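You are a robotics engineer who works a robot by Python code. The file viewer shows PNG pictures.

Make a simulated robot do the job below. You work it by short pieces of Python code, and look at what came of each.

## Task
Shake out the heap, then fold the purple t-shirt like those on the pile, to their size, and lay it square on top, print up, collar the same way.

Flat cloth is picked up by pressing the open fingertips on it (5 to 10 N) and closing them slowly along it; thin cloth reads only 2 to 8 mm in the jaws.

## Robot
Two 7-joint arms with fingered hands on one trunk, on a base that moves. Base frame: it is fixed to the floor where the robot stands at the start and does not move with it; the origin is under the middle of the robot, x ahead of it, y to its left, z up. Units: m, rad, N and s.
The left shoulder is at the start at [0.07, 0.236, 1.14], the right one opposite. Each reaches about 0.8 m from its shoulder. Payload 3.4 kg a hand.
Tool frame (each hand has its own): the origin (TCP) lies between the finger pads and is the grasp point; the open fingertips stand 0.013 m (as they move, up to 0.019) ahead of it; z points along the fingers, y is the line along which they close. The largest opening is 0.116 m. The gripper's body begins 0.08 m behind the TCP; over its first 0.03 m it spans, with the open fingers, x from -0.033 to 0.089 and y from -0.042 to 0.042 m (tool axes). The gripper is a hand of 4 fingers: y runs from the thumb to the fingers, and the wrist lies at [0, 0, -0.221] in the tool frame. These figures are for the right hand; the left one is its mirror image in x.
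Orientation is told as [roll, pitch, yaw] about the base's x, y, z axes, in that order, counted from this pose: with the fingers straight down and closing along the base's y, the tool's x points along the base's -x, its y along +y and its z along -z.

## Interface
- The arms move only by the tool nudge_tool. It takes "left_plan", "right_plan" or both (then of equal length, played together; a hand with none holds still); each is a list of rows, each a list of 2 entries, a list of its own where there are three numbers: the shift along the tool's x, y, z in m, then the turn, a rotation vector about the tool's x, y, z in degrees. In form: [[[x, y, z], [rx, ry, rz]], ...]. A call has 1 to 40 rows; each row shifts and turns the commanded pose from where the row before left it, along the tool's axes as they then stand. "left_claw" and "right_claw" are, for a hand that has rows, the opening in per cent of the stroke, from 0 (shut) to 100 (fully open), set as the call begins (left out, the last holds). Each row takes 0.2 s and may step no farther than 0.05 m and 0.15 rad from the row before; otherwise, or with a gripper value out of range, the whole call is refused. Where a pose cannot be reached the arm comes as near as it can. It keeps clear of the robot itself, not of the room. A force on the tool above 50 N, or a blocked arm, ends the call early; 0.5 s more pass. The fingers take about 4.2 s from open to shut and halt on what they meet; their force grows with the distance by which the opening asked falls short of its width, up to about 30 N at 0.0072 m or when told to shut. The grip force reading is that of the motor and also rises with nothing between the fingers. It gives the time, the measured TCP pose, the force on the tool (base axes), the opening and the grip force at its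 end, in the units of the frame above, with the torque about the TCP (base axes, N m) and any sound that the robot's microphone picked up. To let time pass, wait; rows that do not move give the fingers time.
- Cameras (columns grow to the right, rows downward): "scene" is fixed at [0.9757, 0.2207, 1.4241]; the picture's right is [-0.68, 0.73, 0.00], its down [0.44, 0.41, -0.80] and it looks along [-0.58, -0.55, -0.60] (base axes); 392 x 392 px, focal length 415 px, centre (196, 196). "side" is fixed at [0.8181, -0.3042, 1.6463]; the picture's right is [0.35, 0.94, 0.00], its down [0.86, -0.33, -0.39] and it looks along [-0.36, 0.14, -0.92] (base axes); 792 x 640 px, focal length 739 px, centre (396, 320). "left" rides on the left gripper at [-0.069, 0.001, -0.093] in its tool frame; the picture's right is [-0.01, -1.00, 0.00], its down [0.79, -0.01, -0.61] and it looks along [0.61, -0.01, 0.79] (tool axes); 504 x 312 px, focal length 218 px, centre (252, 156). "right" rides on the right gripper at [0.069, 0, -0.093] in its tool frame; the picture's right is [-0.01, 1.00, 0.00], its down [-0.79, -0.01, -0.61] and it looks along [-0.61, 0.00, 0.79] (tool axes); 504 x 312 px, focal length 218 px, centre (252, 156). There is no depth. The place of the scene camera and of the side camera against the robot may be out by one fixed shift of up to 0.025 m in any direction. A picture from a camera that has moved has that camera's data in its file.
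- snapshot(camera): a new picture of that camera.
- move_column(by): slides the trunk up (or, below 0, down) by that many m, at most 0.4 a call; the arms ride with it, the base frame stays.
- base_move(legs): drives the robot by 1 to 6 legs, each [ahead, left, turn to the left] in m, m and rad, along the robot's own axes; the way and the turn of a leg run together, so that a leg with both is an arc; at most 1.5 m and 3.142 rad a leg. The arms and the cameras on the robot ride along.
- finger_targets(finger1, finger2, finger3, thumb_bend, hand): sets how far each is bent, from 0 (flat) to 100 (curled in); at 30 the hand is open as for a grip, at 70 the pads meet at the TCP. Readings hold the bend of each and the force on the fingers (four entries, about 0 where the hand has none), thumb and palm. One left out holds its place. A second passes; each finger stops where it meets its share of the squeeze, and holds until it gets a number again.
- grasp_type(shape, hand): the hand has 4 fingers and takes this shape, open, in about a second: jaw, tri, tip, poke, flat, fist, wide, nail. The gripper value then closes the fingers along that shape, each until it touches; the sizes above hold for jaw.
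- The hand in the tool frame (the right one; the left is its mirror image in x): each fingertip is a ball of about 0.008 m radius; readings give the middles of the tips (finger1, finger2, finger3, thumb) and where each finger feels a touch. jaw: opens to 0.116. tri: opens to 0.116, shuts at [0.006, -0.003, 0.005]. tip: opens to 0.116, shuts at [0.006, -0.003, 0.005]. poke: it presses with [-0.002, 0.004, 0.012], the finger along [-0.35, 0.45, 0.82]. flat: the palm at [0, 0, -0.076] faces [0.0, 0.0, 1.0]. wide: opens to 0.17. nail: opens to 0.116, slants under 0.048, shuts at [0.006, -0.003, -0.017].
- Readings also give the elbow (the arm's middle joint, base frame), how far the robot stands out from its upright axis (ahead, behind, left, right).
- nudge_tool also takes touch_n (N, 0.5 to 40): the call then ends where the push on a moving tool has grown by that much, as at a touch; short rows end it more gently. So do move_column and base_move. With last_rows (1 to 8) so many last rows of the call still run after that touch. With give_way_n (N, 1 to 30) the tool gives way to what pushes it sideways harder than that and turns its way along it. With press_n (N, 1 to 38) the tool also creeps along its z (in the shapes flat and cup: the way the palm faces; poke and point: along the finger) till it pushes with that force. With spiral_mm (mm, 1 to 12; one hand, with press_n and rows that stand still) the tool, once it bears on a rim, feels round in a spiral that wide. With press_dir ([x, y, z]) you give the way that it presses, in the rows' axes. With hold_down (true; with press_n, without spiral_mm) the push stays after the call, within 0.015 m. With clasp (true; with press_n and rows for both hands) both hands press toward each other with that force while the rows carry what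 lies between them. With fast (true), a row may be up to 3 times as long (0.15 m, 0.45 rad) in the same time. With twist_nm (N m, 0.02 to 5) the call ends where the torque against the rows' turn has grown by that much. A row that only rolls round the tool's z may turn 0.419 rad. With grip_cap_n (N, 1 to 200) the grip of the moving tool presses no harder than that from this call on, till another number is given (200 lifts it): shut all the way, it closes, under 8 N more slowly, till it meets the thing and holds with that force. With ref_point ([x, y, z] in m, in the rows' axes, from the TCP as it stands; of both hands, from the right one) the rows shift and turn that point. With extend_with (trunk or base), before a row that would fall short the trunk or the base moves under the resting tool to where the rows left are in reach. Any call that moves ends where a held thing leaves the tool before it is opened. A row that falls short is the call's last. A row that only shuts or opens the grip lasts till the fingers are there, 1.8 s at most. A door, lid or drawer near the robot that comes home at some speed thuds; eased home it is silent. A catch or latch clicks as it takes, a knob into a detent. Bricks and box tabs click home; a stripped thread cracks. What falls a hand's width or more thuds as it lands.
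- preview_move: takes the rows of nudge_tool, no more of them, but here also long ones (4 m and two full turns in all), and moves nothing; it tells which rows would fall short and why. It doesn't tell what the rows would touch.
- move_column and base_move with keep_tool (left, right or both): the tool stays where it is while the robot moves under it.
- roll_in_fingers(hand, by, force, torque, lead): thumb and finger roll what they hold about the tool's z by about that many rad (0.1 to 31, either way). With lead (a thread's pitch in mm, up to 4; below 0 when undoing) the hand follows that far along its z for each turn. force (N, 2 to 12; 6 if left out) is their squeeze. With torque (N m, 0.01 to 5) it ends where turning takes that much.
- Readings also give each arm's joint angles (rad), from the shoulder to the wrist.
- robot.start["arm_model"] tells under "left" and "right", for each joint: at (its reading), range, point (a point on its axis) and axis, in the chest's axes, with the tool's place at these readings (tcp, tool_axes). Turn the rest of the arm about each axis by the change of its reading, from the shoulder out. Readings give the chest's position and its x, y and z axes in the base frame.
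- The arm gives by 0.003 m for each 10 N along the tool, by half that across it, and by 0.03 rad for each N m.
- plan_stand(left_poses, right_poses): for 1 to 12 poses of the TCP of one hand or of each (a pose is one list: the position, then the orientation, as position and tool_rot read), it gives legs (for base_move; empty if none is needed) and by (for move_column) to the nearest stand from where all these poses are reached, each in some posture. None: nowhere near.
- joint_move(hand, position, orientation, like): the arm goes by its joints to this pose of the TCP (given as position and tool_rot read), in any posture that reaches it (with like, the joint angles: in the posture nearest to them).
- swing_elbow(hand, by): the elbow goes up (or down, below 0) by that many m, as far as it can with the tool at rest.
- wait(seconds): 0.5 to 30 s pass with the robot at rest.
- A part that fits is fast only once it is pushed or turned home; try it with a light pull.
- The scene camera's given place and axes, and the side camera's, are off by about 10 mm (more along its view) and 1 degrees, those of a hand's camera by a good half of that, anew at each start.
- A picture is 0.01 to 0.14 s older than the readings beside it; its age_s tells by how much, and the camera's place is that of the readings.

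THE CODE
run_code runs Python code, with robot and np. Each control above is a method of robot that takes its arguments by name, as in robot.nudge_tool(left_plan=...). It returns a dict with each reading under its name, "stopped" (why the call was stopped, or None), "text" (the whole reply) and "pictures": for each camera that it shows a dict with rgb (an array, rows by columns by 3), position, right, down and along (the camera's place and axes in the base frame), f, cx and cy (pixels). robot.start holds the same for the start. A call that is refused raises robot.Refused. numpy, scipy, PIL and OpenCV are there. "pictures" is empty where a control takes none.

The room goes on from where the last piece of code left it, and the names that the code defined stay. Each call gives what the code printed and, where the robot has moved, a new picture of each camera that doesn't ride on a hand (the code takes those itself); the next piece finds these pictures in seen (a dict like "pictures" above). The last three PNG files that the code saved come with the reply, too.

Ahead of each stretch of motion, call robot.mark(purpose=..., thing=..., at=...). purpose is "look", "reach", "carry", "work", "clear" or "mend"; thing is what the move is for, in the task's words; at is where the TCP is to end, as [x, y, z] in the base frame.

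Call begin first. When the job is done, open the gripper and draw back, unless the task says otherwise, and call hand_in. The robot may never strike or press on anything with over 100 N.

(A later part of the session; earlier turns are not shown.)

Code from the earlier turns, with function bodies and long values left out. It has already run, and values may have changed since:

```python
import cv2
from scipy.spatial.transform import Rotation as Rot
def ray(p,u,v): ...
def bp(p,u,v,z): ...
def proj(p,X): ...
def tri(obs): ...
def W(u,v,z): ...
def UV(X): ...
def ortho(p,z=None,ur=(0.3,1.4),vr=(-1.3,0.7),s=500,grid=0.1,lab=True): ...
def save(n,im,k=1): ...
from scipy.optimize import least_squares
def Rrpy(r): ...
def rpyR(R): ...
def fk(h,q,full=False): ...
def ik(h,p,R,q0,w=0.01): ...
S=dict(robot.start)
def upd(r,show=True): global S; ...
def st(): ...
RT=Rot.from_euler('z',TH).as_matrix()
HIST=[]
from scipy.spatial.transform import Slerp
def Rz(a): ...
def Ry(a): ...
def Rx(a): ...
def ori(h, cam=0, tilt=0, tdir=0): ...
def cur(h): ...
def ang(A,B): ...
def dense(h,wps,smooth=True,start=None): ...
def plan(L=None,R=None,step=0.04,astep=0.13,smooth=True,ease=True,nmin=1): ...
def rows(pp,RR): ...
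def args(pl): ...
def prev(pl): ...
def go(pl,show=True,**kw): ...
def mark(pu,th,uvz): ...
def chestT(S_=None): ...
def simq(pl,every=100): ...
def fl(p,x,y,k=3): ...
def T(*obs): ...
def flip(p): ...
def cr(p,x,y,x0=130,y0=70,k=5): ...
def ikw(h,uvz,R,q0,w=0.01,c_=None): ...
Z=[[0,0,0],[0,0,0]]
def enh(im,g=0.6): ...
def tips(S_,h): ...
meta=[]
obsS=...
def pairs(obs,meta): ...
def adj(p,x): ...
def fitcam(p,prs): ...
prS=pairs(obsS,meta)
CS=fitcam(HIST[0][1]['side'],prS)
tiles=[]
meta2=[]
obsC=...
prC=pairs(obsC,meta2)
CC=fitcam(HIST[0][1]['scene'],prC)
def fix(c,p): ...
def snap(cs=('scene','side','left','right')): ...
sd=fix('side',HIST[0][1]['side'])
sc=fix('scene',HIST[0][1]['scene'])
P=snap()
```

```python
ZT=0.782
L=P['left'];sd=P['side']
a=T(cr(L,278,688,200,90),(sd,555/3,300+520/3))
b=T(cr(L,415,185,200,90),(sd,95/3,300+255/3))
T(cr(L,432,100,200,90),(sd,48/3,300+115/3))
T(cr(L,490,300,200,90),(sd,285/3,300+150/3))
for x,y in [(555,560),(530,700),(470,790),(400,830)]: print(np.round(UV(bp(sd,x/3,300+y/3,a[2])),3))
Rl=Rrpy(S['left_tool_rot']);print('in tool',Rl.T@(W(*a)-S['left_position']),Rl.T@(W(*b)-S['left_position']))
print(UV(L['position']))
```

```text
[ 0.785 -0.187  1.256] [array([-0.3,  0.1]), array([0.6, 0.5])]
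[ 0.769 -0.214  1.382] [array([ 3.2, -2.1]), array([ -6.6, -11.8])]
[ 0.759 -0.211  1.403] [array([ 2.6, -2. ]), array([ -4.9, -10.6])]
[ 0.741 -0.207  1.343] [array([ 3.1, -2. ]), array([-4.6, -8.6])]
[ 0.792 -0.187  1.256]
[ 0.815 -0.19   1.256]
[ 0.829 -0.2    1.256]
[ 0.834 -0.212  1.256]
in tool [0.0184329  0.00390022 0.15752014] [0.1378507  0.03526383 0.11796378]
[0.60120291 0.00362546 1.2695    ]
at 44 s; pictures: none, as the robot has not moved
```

```python
Rl=ori('left',-45,86,-45)
Rl=Rl@Rz(8)
print(RT.T@Rl)
tg=np.array([0.796,-0.197,1.268]);dz=RT.T@Rl[:,2]
pre=tg-0.05*dz
pl=plan(L=[(pre,Rl)],step=0.02,astep=0.07);prev(pl);simq(pl)
```

```text
[[-0.049565   -0.70709002  0.7053843 ]
 [-0.14725549 -0.69336052 -0.7053843 ]
 [ 0.98785583 -0.13883408 -0.06975647]]
rows 7
every row is in reach
left fingertips at the last pose, as now bent (base frame): [[0.654, -0.386, 1.247], [0.651, -0.391, 1.285], [0.726, -0.35, 1.297], [0.728, -0.344, 1.259]]
left end [ 0.68  0.41 -0.92  1.75 -2.81  0.37  1.87] maxerr 0.0
at 44 s; pictures: scene, side
```

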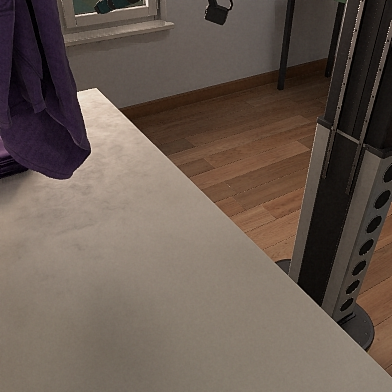

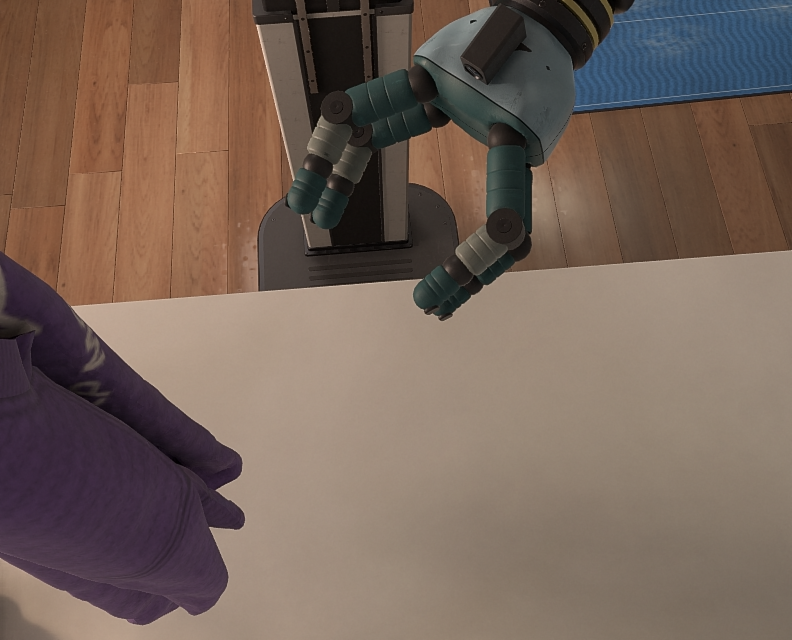

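```python
mark('reach','the t-shirt\'s free shoulder',tg)
go(pl,left_claw=32)
P=snap()
save('l.png',enh(flip(P['left'])),3)
print(S['left_fingertips'])
```

```text
t 46.2 stopped None base [0.1322, -0.1447, -0.27] chest [ 0.172 -0.102  1.421]
  left uvz [ 0.7615 -0.1616  1.2726] z [ 0.71 -0.7  -0.07] x [-0.05 -0.15  0.99] F [0.9, -1.3, -2.3] w 0.0372 gf 0.0 q [ 0.69  0.43 -0.94  1.76 -2.87  0.37  1.94] elb [0.41 0.23 1.23]
  right uvz [ 0.7628 -0.2503  1.6495] z [ 0.67 -0.66 -0.34] x [ 0.24 -0.24  0.94] F [0.3, 1.6, -2.1] w 0.0 gf 29.8 q [ 2.35  0.07 -1.73  1.   -2.14  1.86 -0.25] elb [ 0.44 -0.33  1.61]
[[-0.0195, 0.0272, 0.0051], [0.0181, 0.0267, 0.0052], [0.0189, -0.0267, 0.0047], [-0.0198, -0.0272, 0.0051]]
at 46 s; pictures: scene, side, l.png
```

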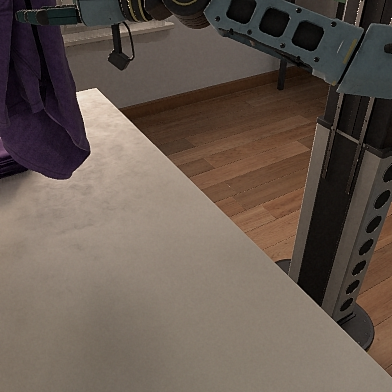

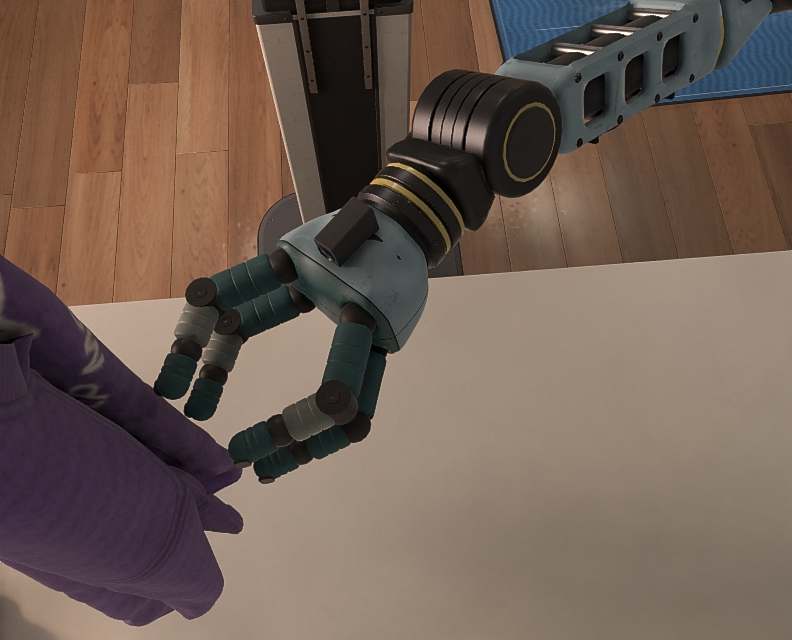

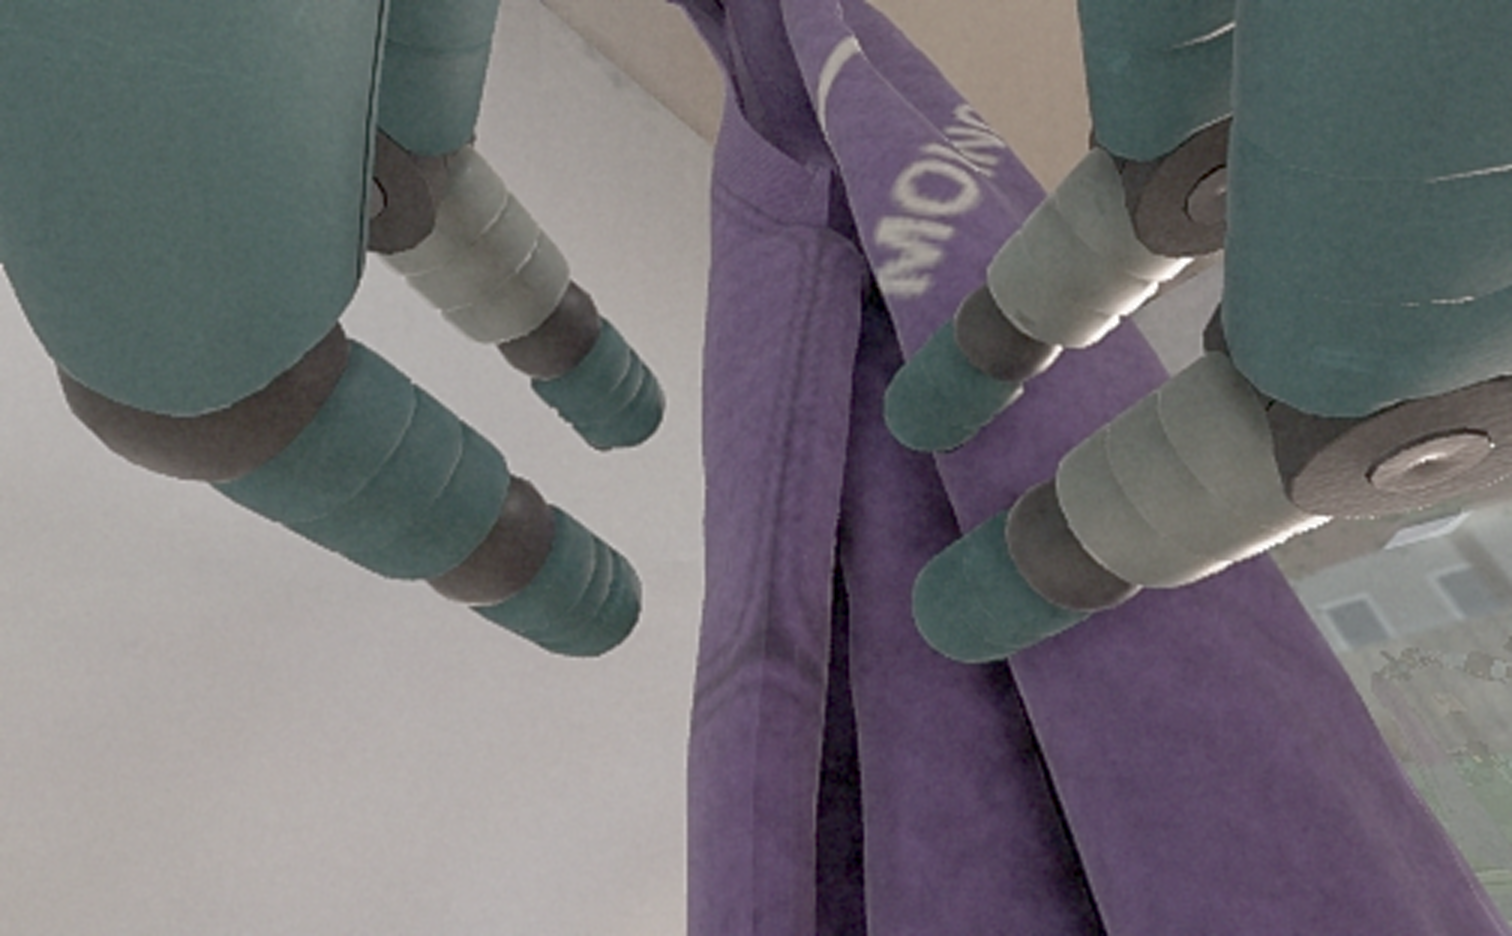

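```python
print(T(fl(P['left'],765,660),(P['side'],187,476)))
pl=plan(L=[(tg+np.array([0.004,-0.001,0]),Rl)],step=0.013);prev(pl)
go(pl)
P=snap(['left','side']);save('l.png',enh(flip(P['left'])),2);save('s.png',enh(P['side']['rgb'][300:640,0:340].copy()),3)
```

```text
[ 0.786 -0.186  1.251] [array([-2.1,  1.2]), array([1.7, 2.2])]
[ 0.78606352 -0.1863837   1.25110257]
rows 5
every row is in reach
left fingertips at the last pose, as now bent (base frame): [[0.695, -0.424, 1.245], [0.692, -0.429, 1.282], [0.739, -0.403, 1.29], [0.742, -0.398, 1.252]]
t 47.7 stopped None base [0.1322, -0.1447, -0.27] chest [ 0.172 -0.102  1.42 ]
  left uvz [ 0.7996 -0.1983  1.2683] z [ 0.7  -0.71 -0.07] x [-0.05 -0.15  0.99] F [0.4, -1.2, -2.1] w 0.0372 gf 0.1 q [ 0.75  0.24 -0.92  1.51 -2.71  0.32  1.72] elb [0.43 0.18 1.23]
  right uvz [ 0.7628 -0.2505  1.6496] z [ 0.67 -0.66 -0.34] x [ 0.24 -0.24  0.94] F [0.4, 1.6, -1.8] w 0.0 gf 30.2 q [ 2.35  0.07 -1.73  1.   -2.14  1.86 -0.25] elb [ 0.44 -0.33  1.61]
at 48 s; pictures: scene, side, l.png, s.png
```

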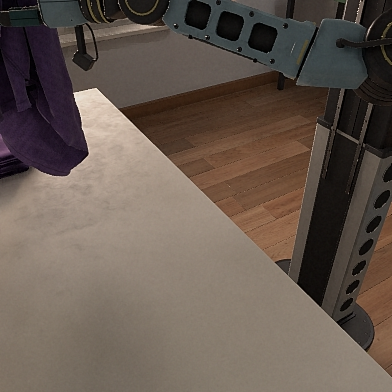

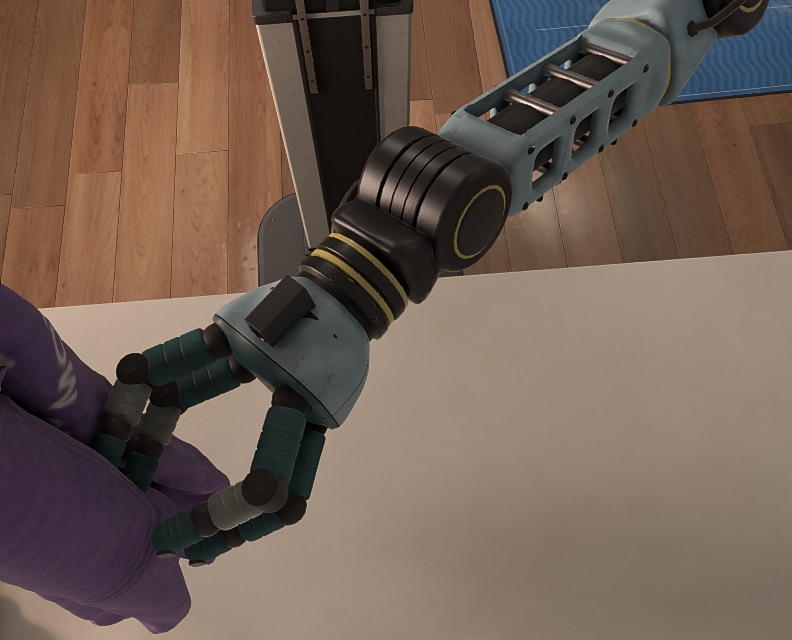

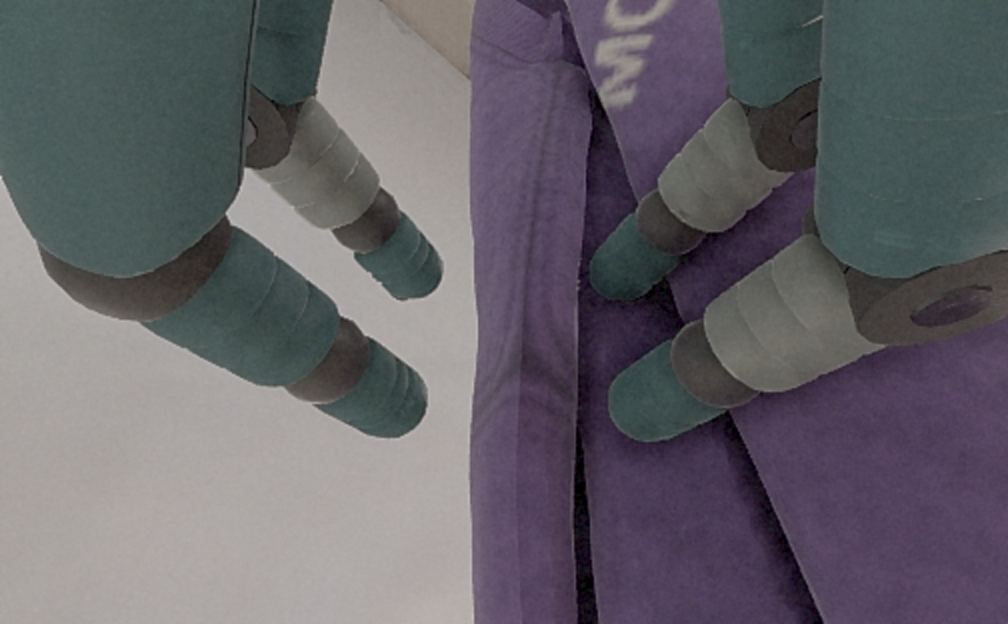

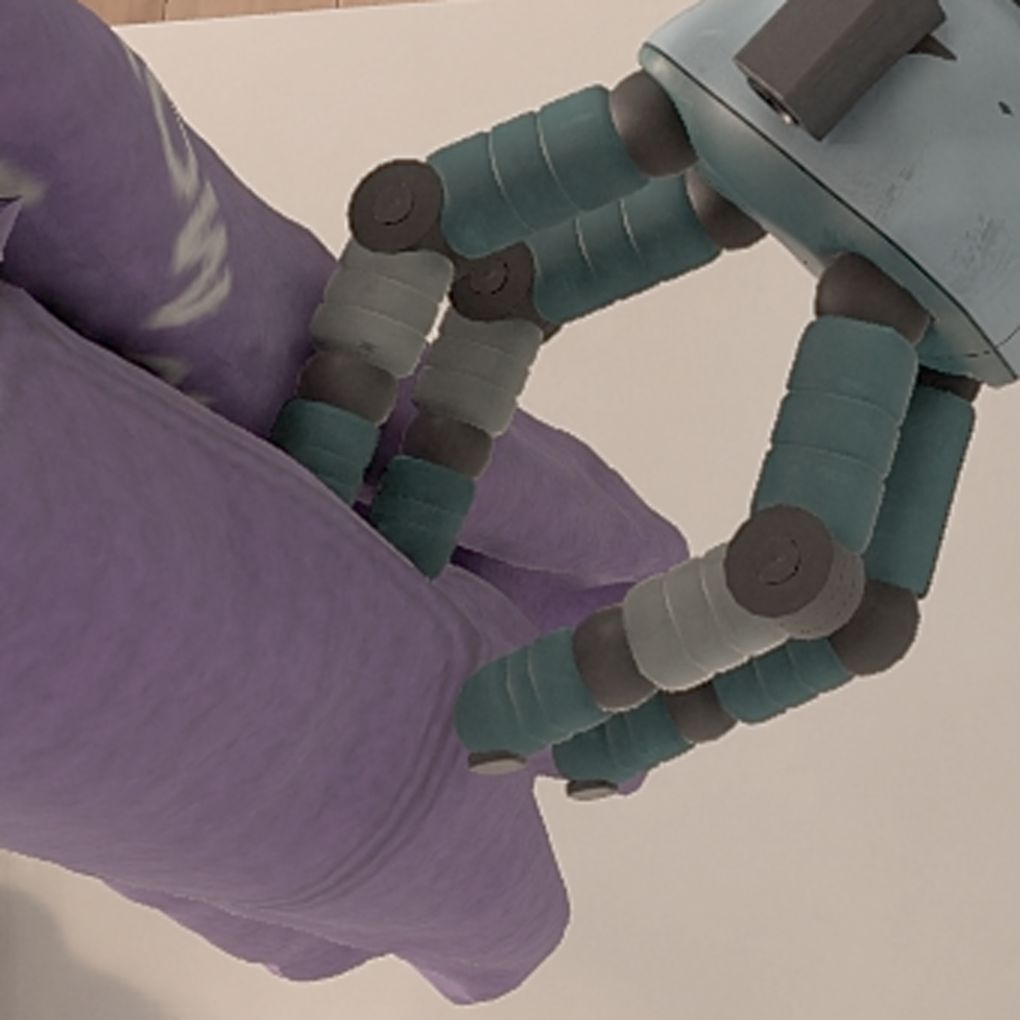

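```python
a=T(fl(P['left'],522,375,2),(P['side'],470/3,300+650/3))
Rc=Rrpy(S['left_tool_rot']);print(Rc.T@(W(*a)-S['left_position']))
P=snap(['left','side']);save('l.png',enh(flip(P['left'])),2);save('s.png',enh(P['side']['rgb'][300:640,0:340].copy()),3)
```

```text
[ 0.804 -0.203  1.253] [array([ 3.3, -1.7]), array([-2., -3.])]
[-0.01434718  0.00256779  0.0071855 ]
at 50 s; pictures: l.png, s.png
```

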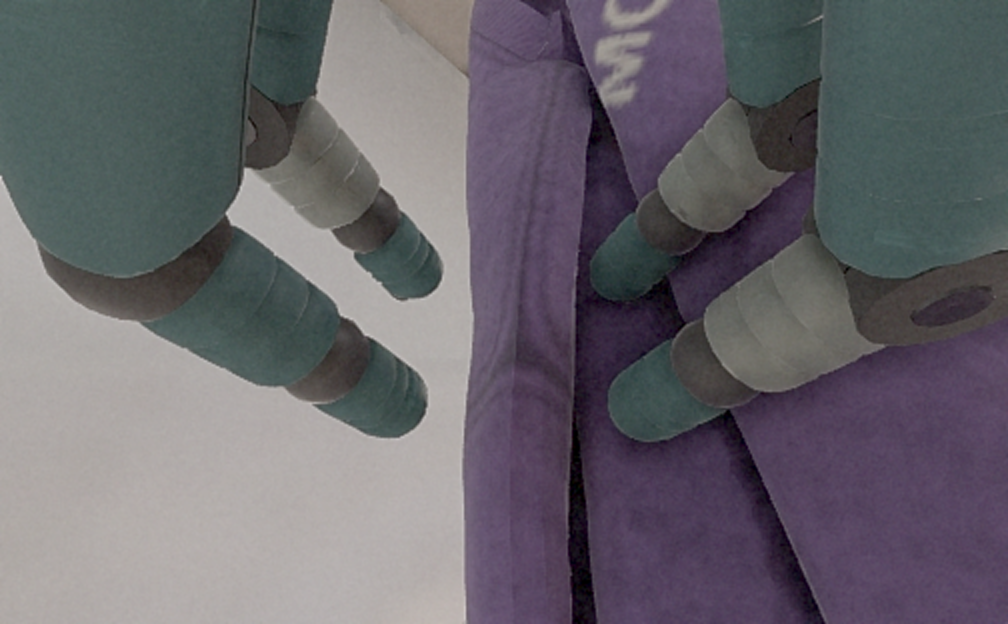

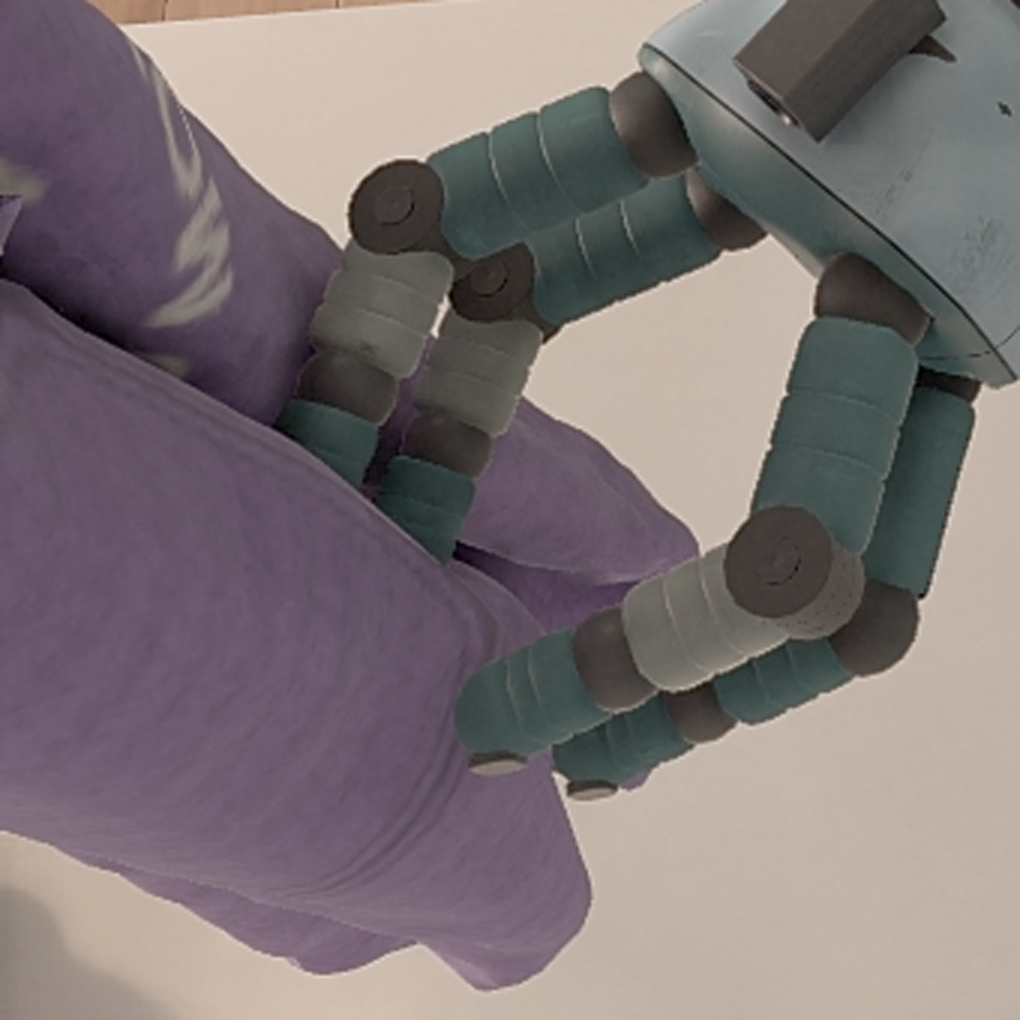

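```python
p0,Rc=cur('left')
piv=p0+Rc@np.array([0,0.027,0.005])
Rn=Rz(-25)@Rc
pn=piv+Rz(-25)@(p0-piv)+0.010*Rc[:,2]-0.002*Rc[:,1]
pl=plan(L=[(UV(pn),Rn)],step=0.01,astep=0.08);prev(pl)
mark('reach','the t-shirt\'s free shoulder',UV(pn))
go(pl)
P=snap(['left','side']);save('l.png',enh(flip(P['left'])),2);save('s.png',enh(P['side']['rgb'][300:640,0:340].copy()),3)
```

```text
rows 6
every row is in reach
left fingertips at the last pose, as now bent (base frame): [[0.703, -0.433, 1.244], [0.698, -0.436, 1.282], [0.751, -0.432, 1.289], [0.756, -0.429, 1.252]]
t 52.2 stopped None base [0.1322, -0.1447, -0.27] chest [ 0.172 -0.102  1.42 ]
  left uvz [ 0.8162 -0.212   1.2675] z [ 0.34 -0.94 -0.07] x [-0.11 -0.12  0.99] F [0.4, -1.1, -1.9] w 0.0372 gf 0.1 q [ 1.56  0.18 -2.09  0.98 -2.27 -0.6   2.3 ] elb [0.51 0.16 1.4 ]
  right uvz [ 0.7624 -0.2501  1.6499] z [ 0.67 -0.66 -0.34] x [ 0.24 -0.24  0.94] F [0.4, 1.5, -2.1] w 0.0 gf 30.0 q [ 2.35  0.07 -1.73  1.   -2.14  1.86 -0.25] elb [ 0.44 -0.33  1.61]
at 52 s; pictures: scene, side, l.png, s.png
```

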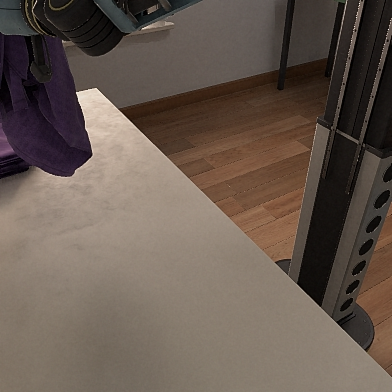

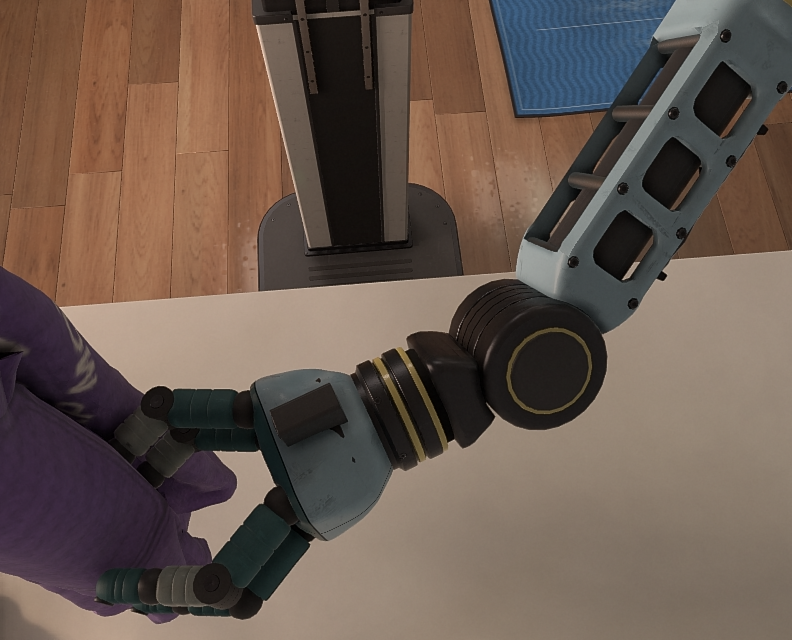

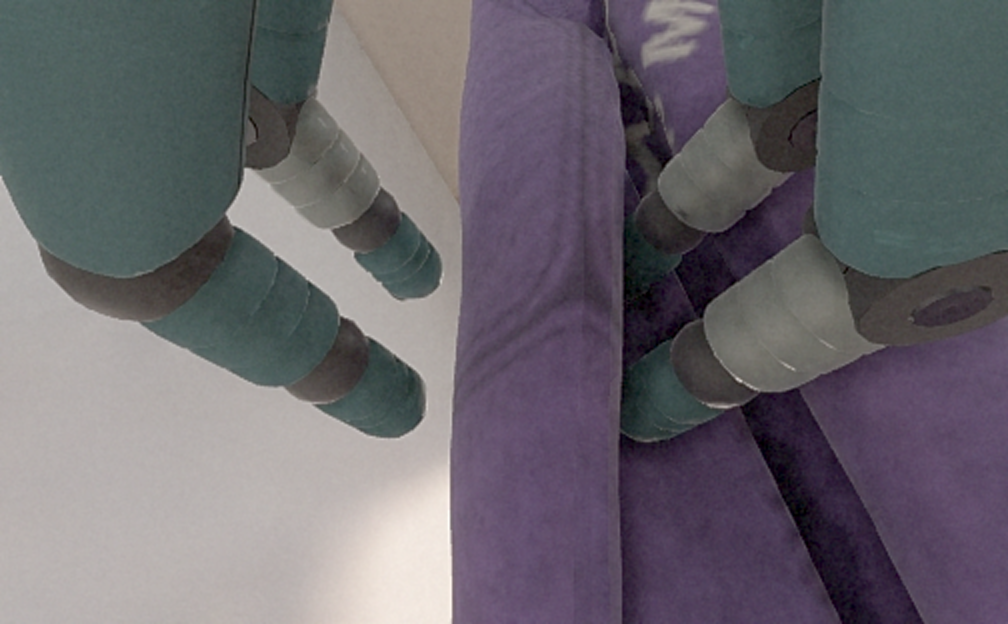

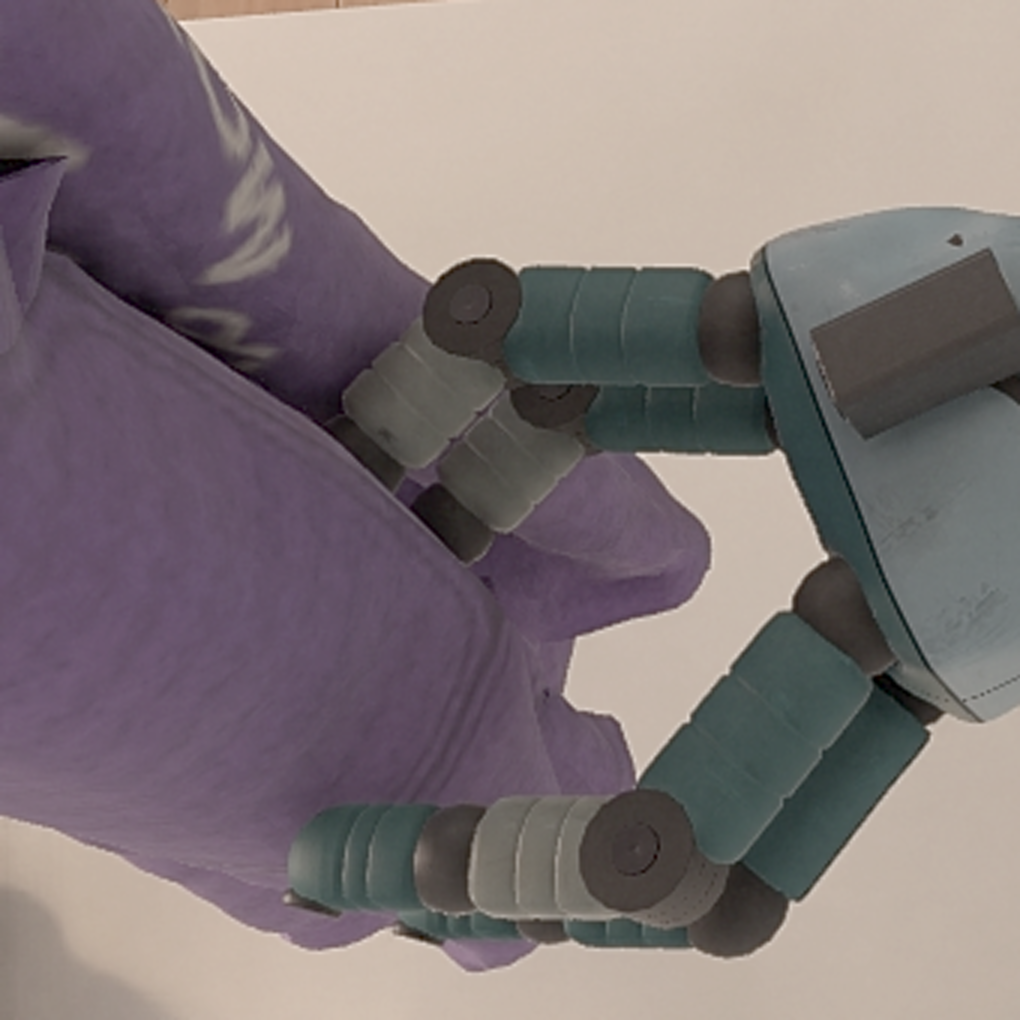

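```python
upd(robot.nudge_tool(left_plan=[Z]*2,left_claw=0))
P=snap(['left','side']);save('l.png',enh(flip(P['left'])),2);save('s.png',enh(P['side']['rgb'][300:640,0:340].copy()),3)
print(S['left_fingertips'])
```

```text
t 56.1 stopped None base [0.1322, -0.1447, -0.27] chest [ 0.172 -0.102  1.42 ]
  left uvz [ 0.8163 -0.2122  1.2675] z [ 0.34 -0.94 -0.07] x [-0.11 -0.11  0.99] F [0.4, -0.9, -1.5] w 0.0 gf 29.9 q [ 1.56  0.18 -2.09  0.98 -2.27 -0.6   2.3 ] elb [0.51 0.16 1.4 ]
  right uvz [ 0.7625 -0.2502  1.6497] z [ 0.67 -0.66 -0.34] x [ 0.24 -0.24  0.94] F [0.4, 1.5, -2.1] w 0.0 gf 29.9 q [ 2.35  0.07 -1.73  1.   -2.14  1.86 -0.25] elb [ 0.44 -0.33  1.61]
[[-0.0189, 0.0069, 0.0053], [0.0186, 0.006, 0.0061], [0.0192, -0.0073, 0.0043], [-0.0188, -0.0078, 0.0051]]
at 56 s; pictures: scene, side, l.png, s.png
```

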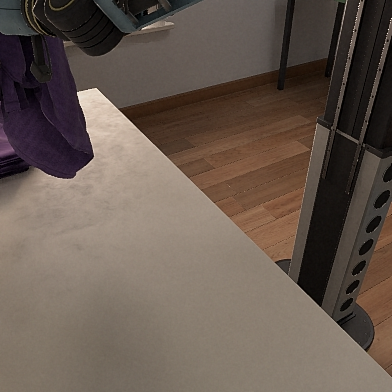

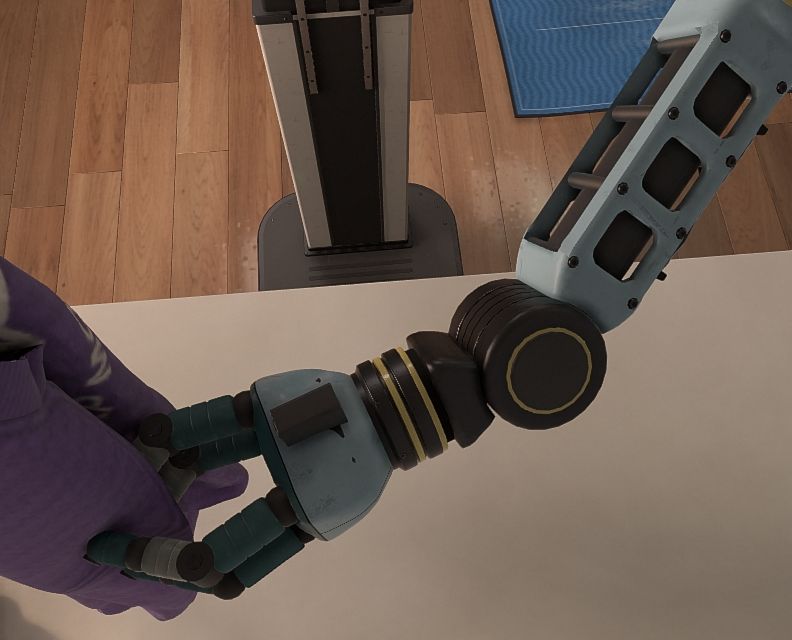

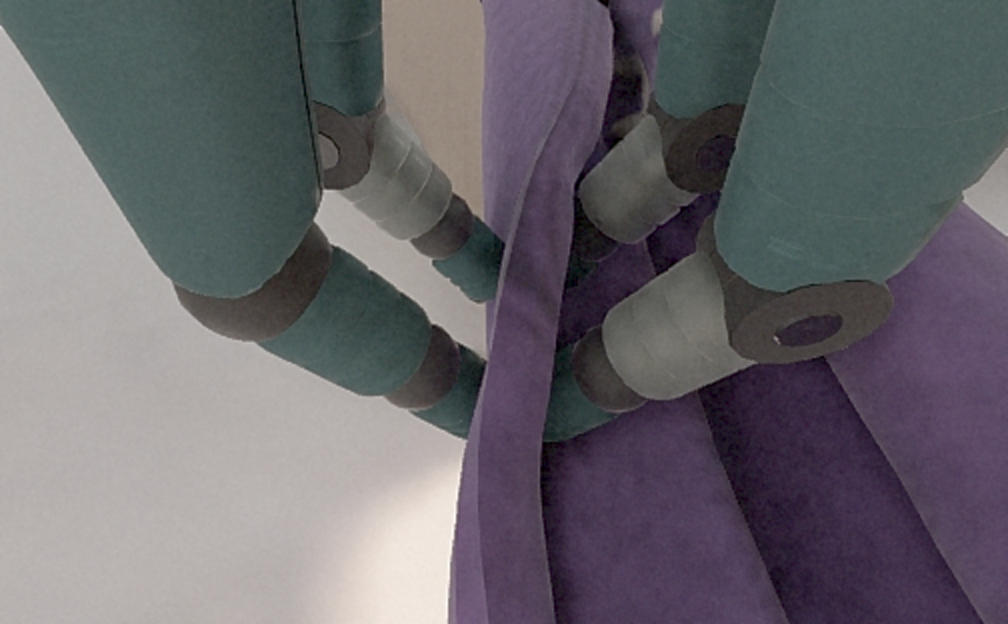

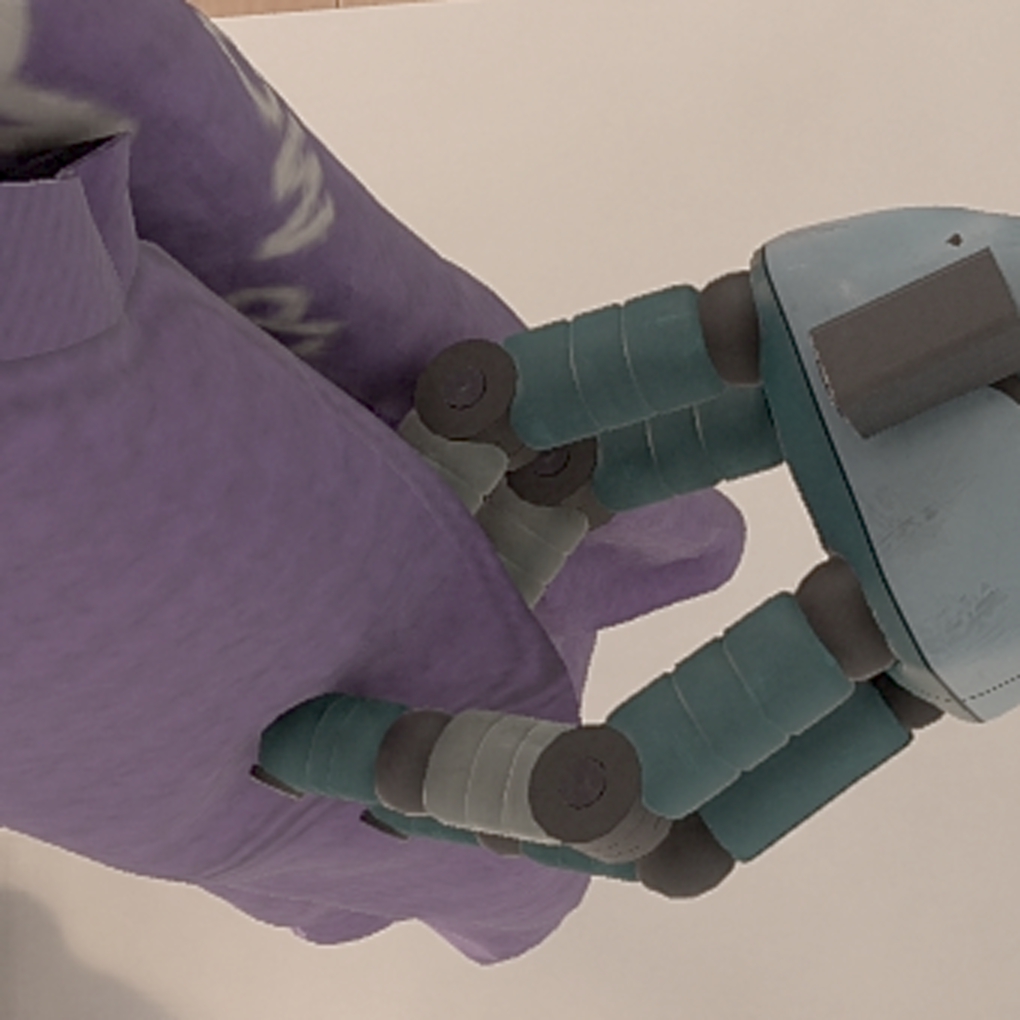

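```python
def arc_two(L1,R1,RL1,RR1,n=8,dmid=None):
    pL,RL=cur('left');pR,RR=cur('right');pL=UV(pL);pR=UV(pR);L1=np.array(L1);R1=np.array(R1)
    d0=pR-pL;d1=R1-L1;n0=np.linalg.norm(d0);n1=np.linalg.norm(d1)
    ax=np.cross(d0,d1);a=np.arctan2(np.linalg.norm(ax),d0@d1);ax/=np.linalg.norm(ax)+1e-12
    sl=Slerp([0,1],Rot.from_matrix([RL,RL1]));sr=Slerp([0,1],Rot.from_matrix([RR,RR1]))
    Lw=[];Rw=[]
    for s in np.linspace(0,1,n+1)[1:]:
        ln=n0+(n1-n0)*s
        if dmid: ln-=dmid*np.sin(np.pi*s)
        d=Rot.from_rotvec(ax*a*s).apply(d0)/n0*ln;c=(pL+pR)/2*(1-s)+(L1+R1)/2*s
        Lw.append((c-d/2,sl(s).as_matrix()));Rw.append((c+d/2,sr(s).as_matrix()))
    return Lw,Rw
def hold(cu,cv,z,az,d):
    e=np.array([np.cos(np.radians(az)),np.sin(np.radians(az)),0]);c=np.array([cu,cv,z]);return c-e*d/2,c+e*d/2
L1,R1=hold(0.72,-0.08,1.50,-65,0.365)
Lw,Rw=arc_two(L1,R1,ori('left',-65,55,10),ori('right',180,65,20),dmid=0.02)
pl=plan(L=Lw,R=Rw,step=0.03,astep=0.1);prev(pl);simq(pl,3)
S2,P2=HIST[1]
T((P2['left'],530/2,546/2),(fix('side',P2['side']),335,78))
```

```text
rows 16
every row is in reach
left fingertips at the last pose, as now bent (base frame): [[0.642, -0.077, 1.487], [0.644, -0.114, 1.496], [0.651, -0.111, 1.507], [0.65, -0.074, 1.5]]
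right fingertips at the last pose, as now bent (base frame): [[0.712, -0.468, 1.51], [0.696, -0.456, 1.478], [0.696, -0.439, 1.484], [0.71, -0.456, 1.514]]
left 3 [ 1.72  0.51 -2.04  1.49 -2.25 -0.22  2.14] 0.0
left 6 [ 2.    0.77 -2.1   1.91 -2.2   0.19  2.07] 0.0
left 9 [ 2.38  0.9  -2.19  2.16 -1.96  0.59  1.92] 0.0
left 12 [ 2.54  0.96 -2.05  2.24 -1.79  1.05  1.78] 0.0
left 15 [ 2.61  0.91 -1.92  2.21 -1.71  1.39  1.69] 0.0
left end [ 2.63  0.88 -1.9   2.19 -1.7   1.47  1.67] maxerr 0.0
right 3 [ 2.34  0.24 -1.68  1.18 -2.12  1.75 -0.26] 0.0
right 6 [ 2.29  0.45 -1.62  1.39 -2.09  1.6  -0.28] 0.0
right 9 [ 2.21  0.64 -1.57  1.56 -2.04  1.4  -0.32] 0.0
right 12 [ 2.11  0.79 -1.54  1.69 -1.99  1.18 -0.39] 0.0
right 15 [ 2.01  0.88 -1.53  1.77 -1.94  0.99 -0.46] 0.0
right end [ 1.98  0.9  -1.53  1.78 -1.92  0.93 -0.49] maxerr 0.0
[ 0.314 -0.094  1.013] [array([ 5.9, -0.5]), array([ 8. , -1.3])]
at 57 s; pictures: scene, side
```

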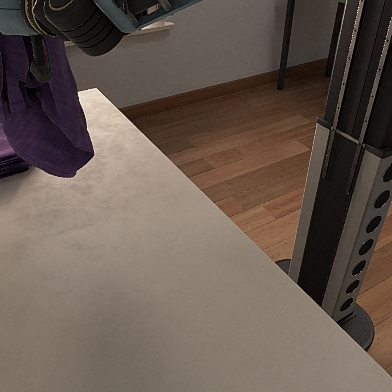

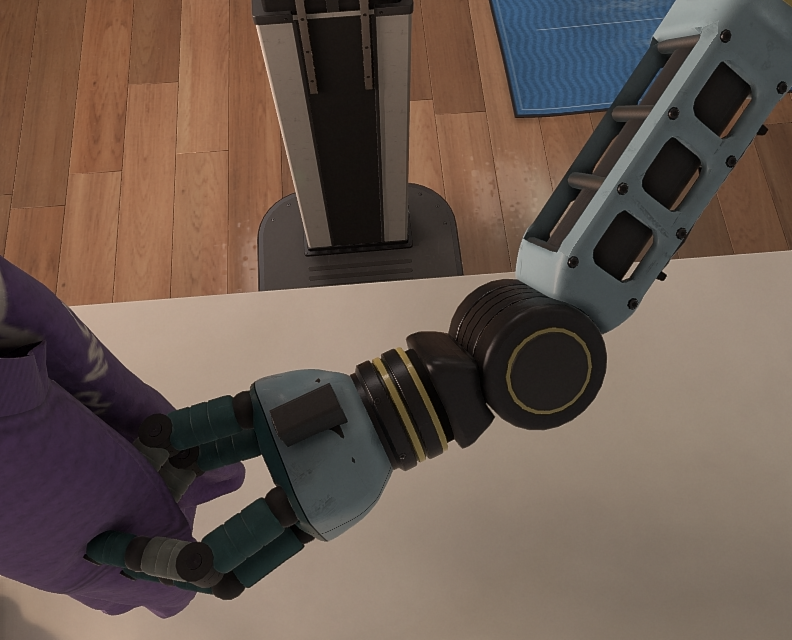

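```python
mark('work','shake out the t-shirt',L1)
go(pl)
P=snap();save('l.png',enh(flip(P['left'])),2);save('r.png',enh(P['right']['rgb']),2)
```

```text
t 61.8 stopped None base [0.1322, -0.1447, -0.27] chest [ 0.171 -0.102  1.42 ]
  left uvz [0.6434 0.0856 1.4998] z [ 0.81  0.14 -0.58] x [ 0.31 -0.93  0.21] F [0.4, -0.6, -2.6] w 0.0 gf 30.3 q [ 2.66  0.88 -1.93  2.19 -1.68  1.44  1.66] elb [0.33 0.33 1.59]
  right uvz [ 0.7961 -0.2441  1.4997] z [ 0.85  0.31 -0.42] x [ 0.49 -0.19  0.85] F [2.2, -0.1, -0.8] w 0.0 gf 30.1 q [ 1.99  0.9  -1.54  1.79 -1.93  0.94 -0.46] elb [ 0.42 -0.53  1.5 ]
at 62 s; pictures: scene, side, l.png, r.png
```

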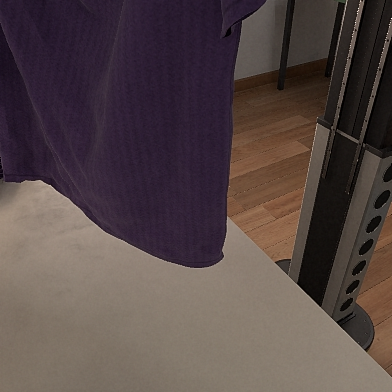

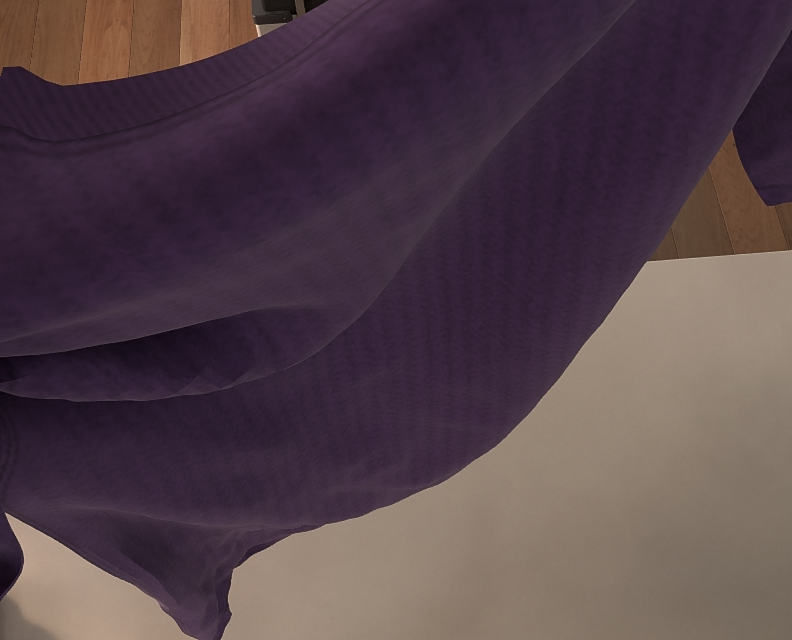

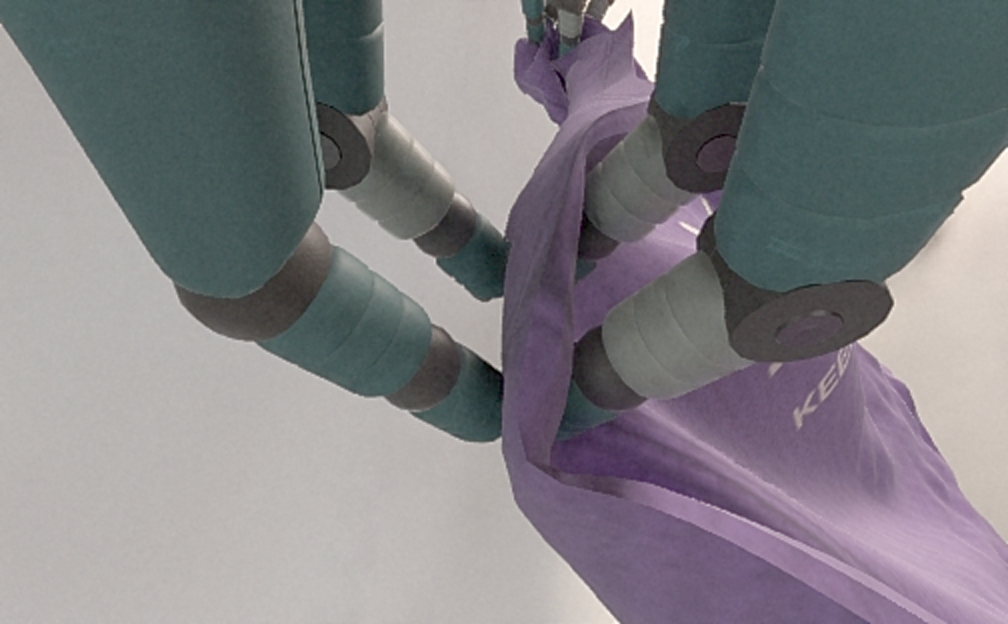

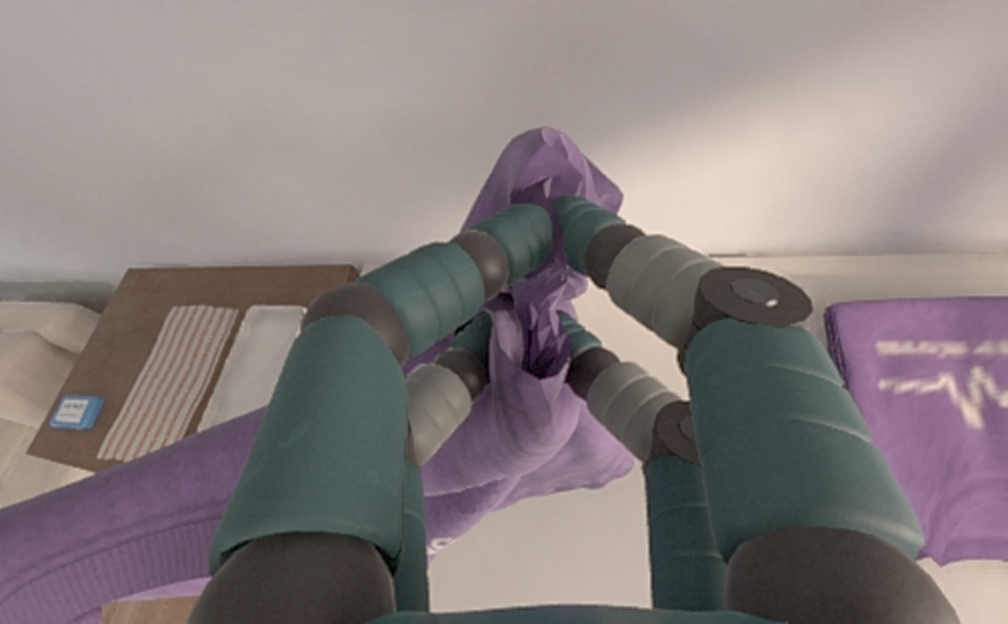

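```python
def simv(base,zc,h,wps,q0,n=4,verbose=True):
    c=W(base[0],base[1],zc);A=RT@Rz(base[2]);q=np.array(q0,float);out=[]
    for k,(p,R) in enumerate(wps):
        if k==0: seq=[(np.array(p),R)]*2
        else:
            sl=Slerp([0,1],Rot.from_matrix([wps[k-1][1],R]))
            seq=[(np.array(wps[k-1][0])*(1-s)+np.array(p)*s,sl(s).as_matrix()) for s in np.linspace(0,1,n+1)[1:]]
        me=0
        for pp,RR in seq:
            q,e,ea=ik(h,A.T@(W(*pp)-c),A.T@RR,q);me=max(me,e+0.1*ea)
        pts=fk(h,q,True)[2]
        if verbose: print('  ',h[0],np.round(p,2),'q',np.round(q,2),'err %.3f'%me,'reach %.3f'%np.linalg.norm(pts[5]-pts[1]),'wrist(ch)',np.round(pts[5],2),'elb z %.2f'%(pts[3][2]+zc))
        out.append(me)
    return q,max(out)
qL=S['left_joint angles'];qR=S['right_joint angles']
for base,zc in [((0.24,0.10,25),1.25),((0.24,0.05,35),1.25)]:
    print(base,zc)
    simv(base,zc,'left',[((0.57,0.38,1.42),ori('left',0,55,70)),((0.57,0.1,1.12),ori('left',0,30,70)),((0.57,-0.1,0.9),ori('left',0,20,70))],qL)
    simv(base,zc,'right',[((0.95,0.38,1.42),ori('right',230,70,55)),((0.95,0.1,1.12),ori('right',220,55,45)),((0.95,-0.1,0.9),ori('right',210,45,35))],qR)
```

```text
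(0.24, 0.1, 25) 1.25
   l [0.57 0.38 1.42] q [ 2.78  0.2  -1.89  1.58 -1.33  1.95  2.12] err 0.000 reach 0.448 wrist(ch) [ 0.29 -0.01  0.3 ] elb z 1.50
   l [0.57 0.1  1.12] q [ 2.03 -0.35 -1.59  1.54 -1.39  1.77  2.95] err 0.028 reach 0.454 wrist(ch) [ 0.23 -0.18  0.07] elb z 1.36
   l [ 0.57 -0.1   0.9 ] q [ 0.62 -0.35 -1.57  1.5  -2.75  1.6   2.79] err 0.135 reach 0.461 wrist(ch) [ 0.18 -0.18 -0.15] elb z 1.05
   r [0.95 0.38 1.42] q [ 1.94  0.07 -1.24  0.43 -1.57  0.84 -1.65] err 0.000 reach 0.576 wrist(ch) [ 0.58 -0.15  0.25] elb z 1.36
   r [0.95 0.1  1.12] q [ 1.49  1.2  -1.48  1.7  -1.79  0.64 -1.24] err 0.000 reach 0.425 wrist(ch) [ 0.47 -0.36 -0.  ] elb z 1.24
   r [ 0.95 -0.1   0.9 ] q [ 1.06  1.36 -1.59  1.42 -1.31  0.28 -1.84] err 0.000 reach 0.476 wrist(ch) [ 0.4  -0.51 -0.19] elb z 1.21
(0.24, 0.05, 35) 1.25
   l [0.57 0.38 1.42] q [ 2.69  0.16 -1.85  1.49 -1.44  1.83  1.99] err 0.000 reach 0.464 wrist(ch) [ 0.31 -0.02  0.3 ] elb z 1.49
   l [0.57 0.1  1.12] q [ 2.01 -0.35 -1.57  1.59 -1.47  1.75  2.85] err 0.026 reach 0.446 wrist(ch) [ 0.22 -0.18  0.07] elb z 1.36
   l [ 0.57 -0.1   0.9 ] q [ 0.56 -0.35 -1.61  1.55 -2.81  1.63  2.64] err 0.125 reach 0.453 wrist(ch) [ 0.15 -0.18 -0.16] elb z 1.04
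   r [0.95 0.38 1.42] q [ 1.95  0.29 -1.36  0.66 -1.66  0.83 -1.42] err 0.000 reach 0.565 wrist(ch) [ 0.58 -0.21  0.25] elb z 1.36
   r [0.95 0.1  1.12] q [ 1.58  1.39 -1.59  1.83 -1.93  0.65 -1.04] err 0.000 reach 0.399 wrist(ch) [ 0.43 -0.4  -0.  ] elb z 1.25
   r [ 0.95 -0.1   0.9 ] q [ 1.27  1.57 -1.89  1.59 -1.71  0.17 -1.34] err 0.000 reach 0.445 wrist(ch) [ 0.34 -0.53 -0.19] elb z 1.23
at 62 s; pictures: none, as the robot has not moved
```

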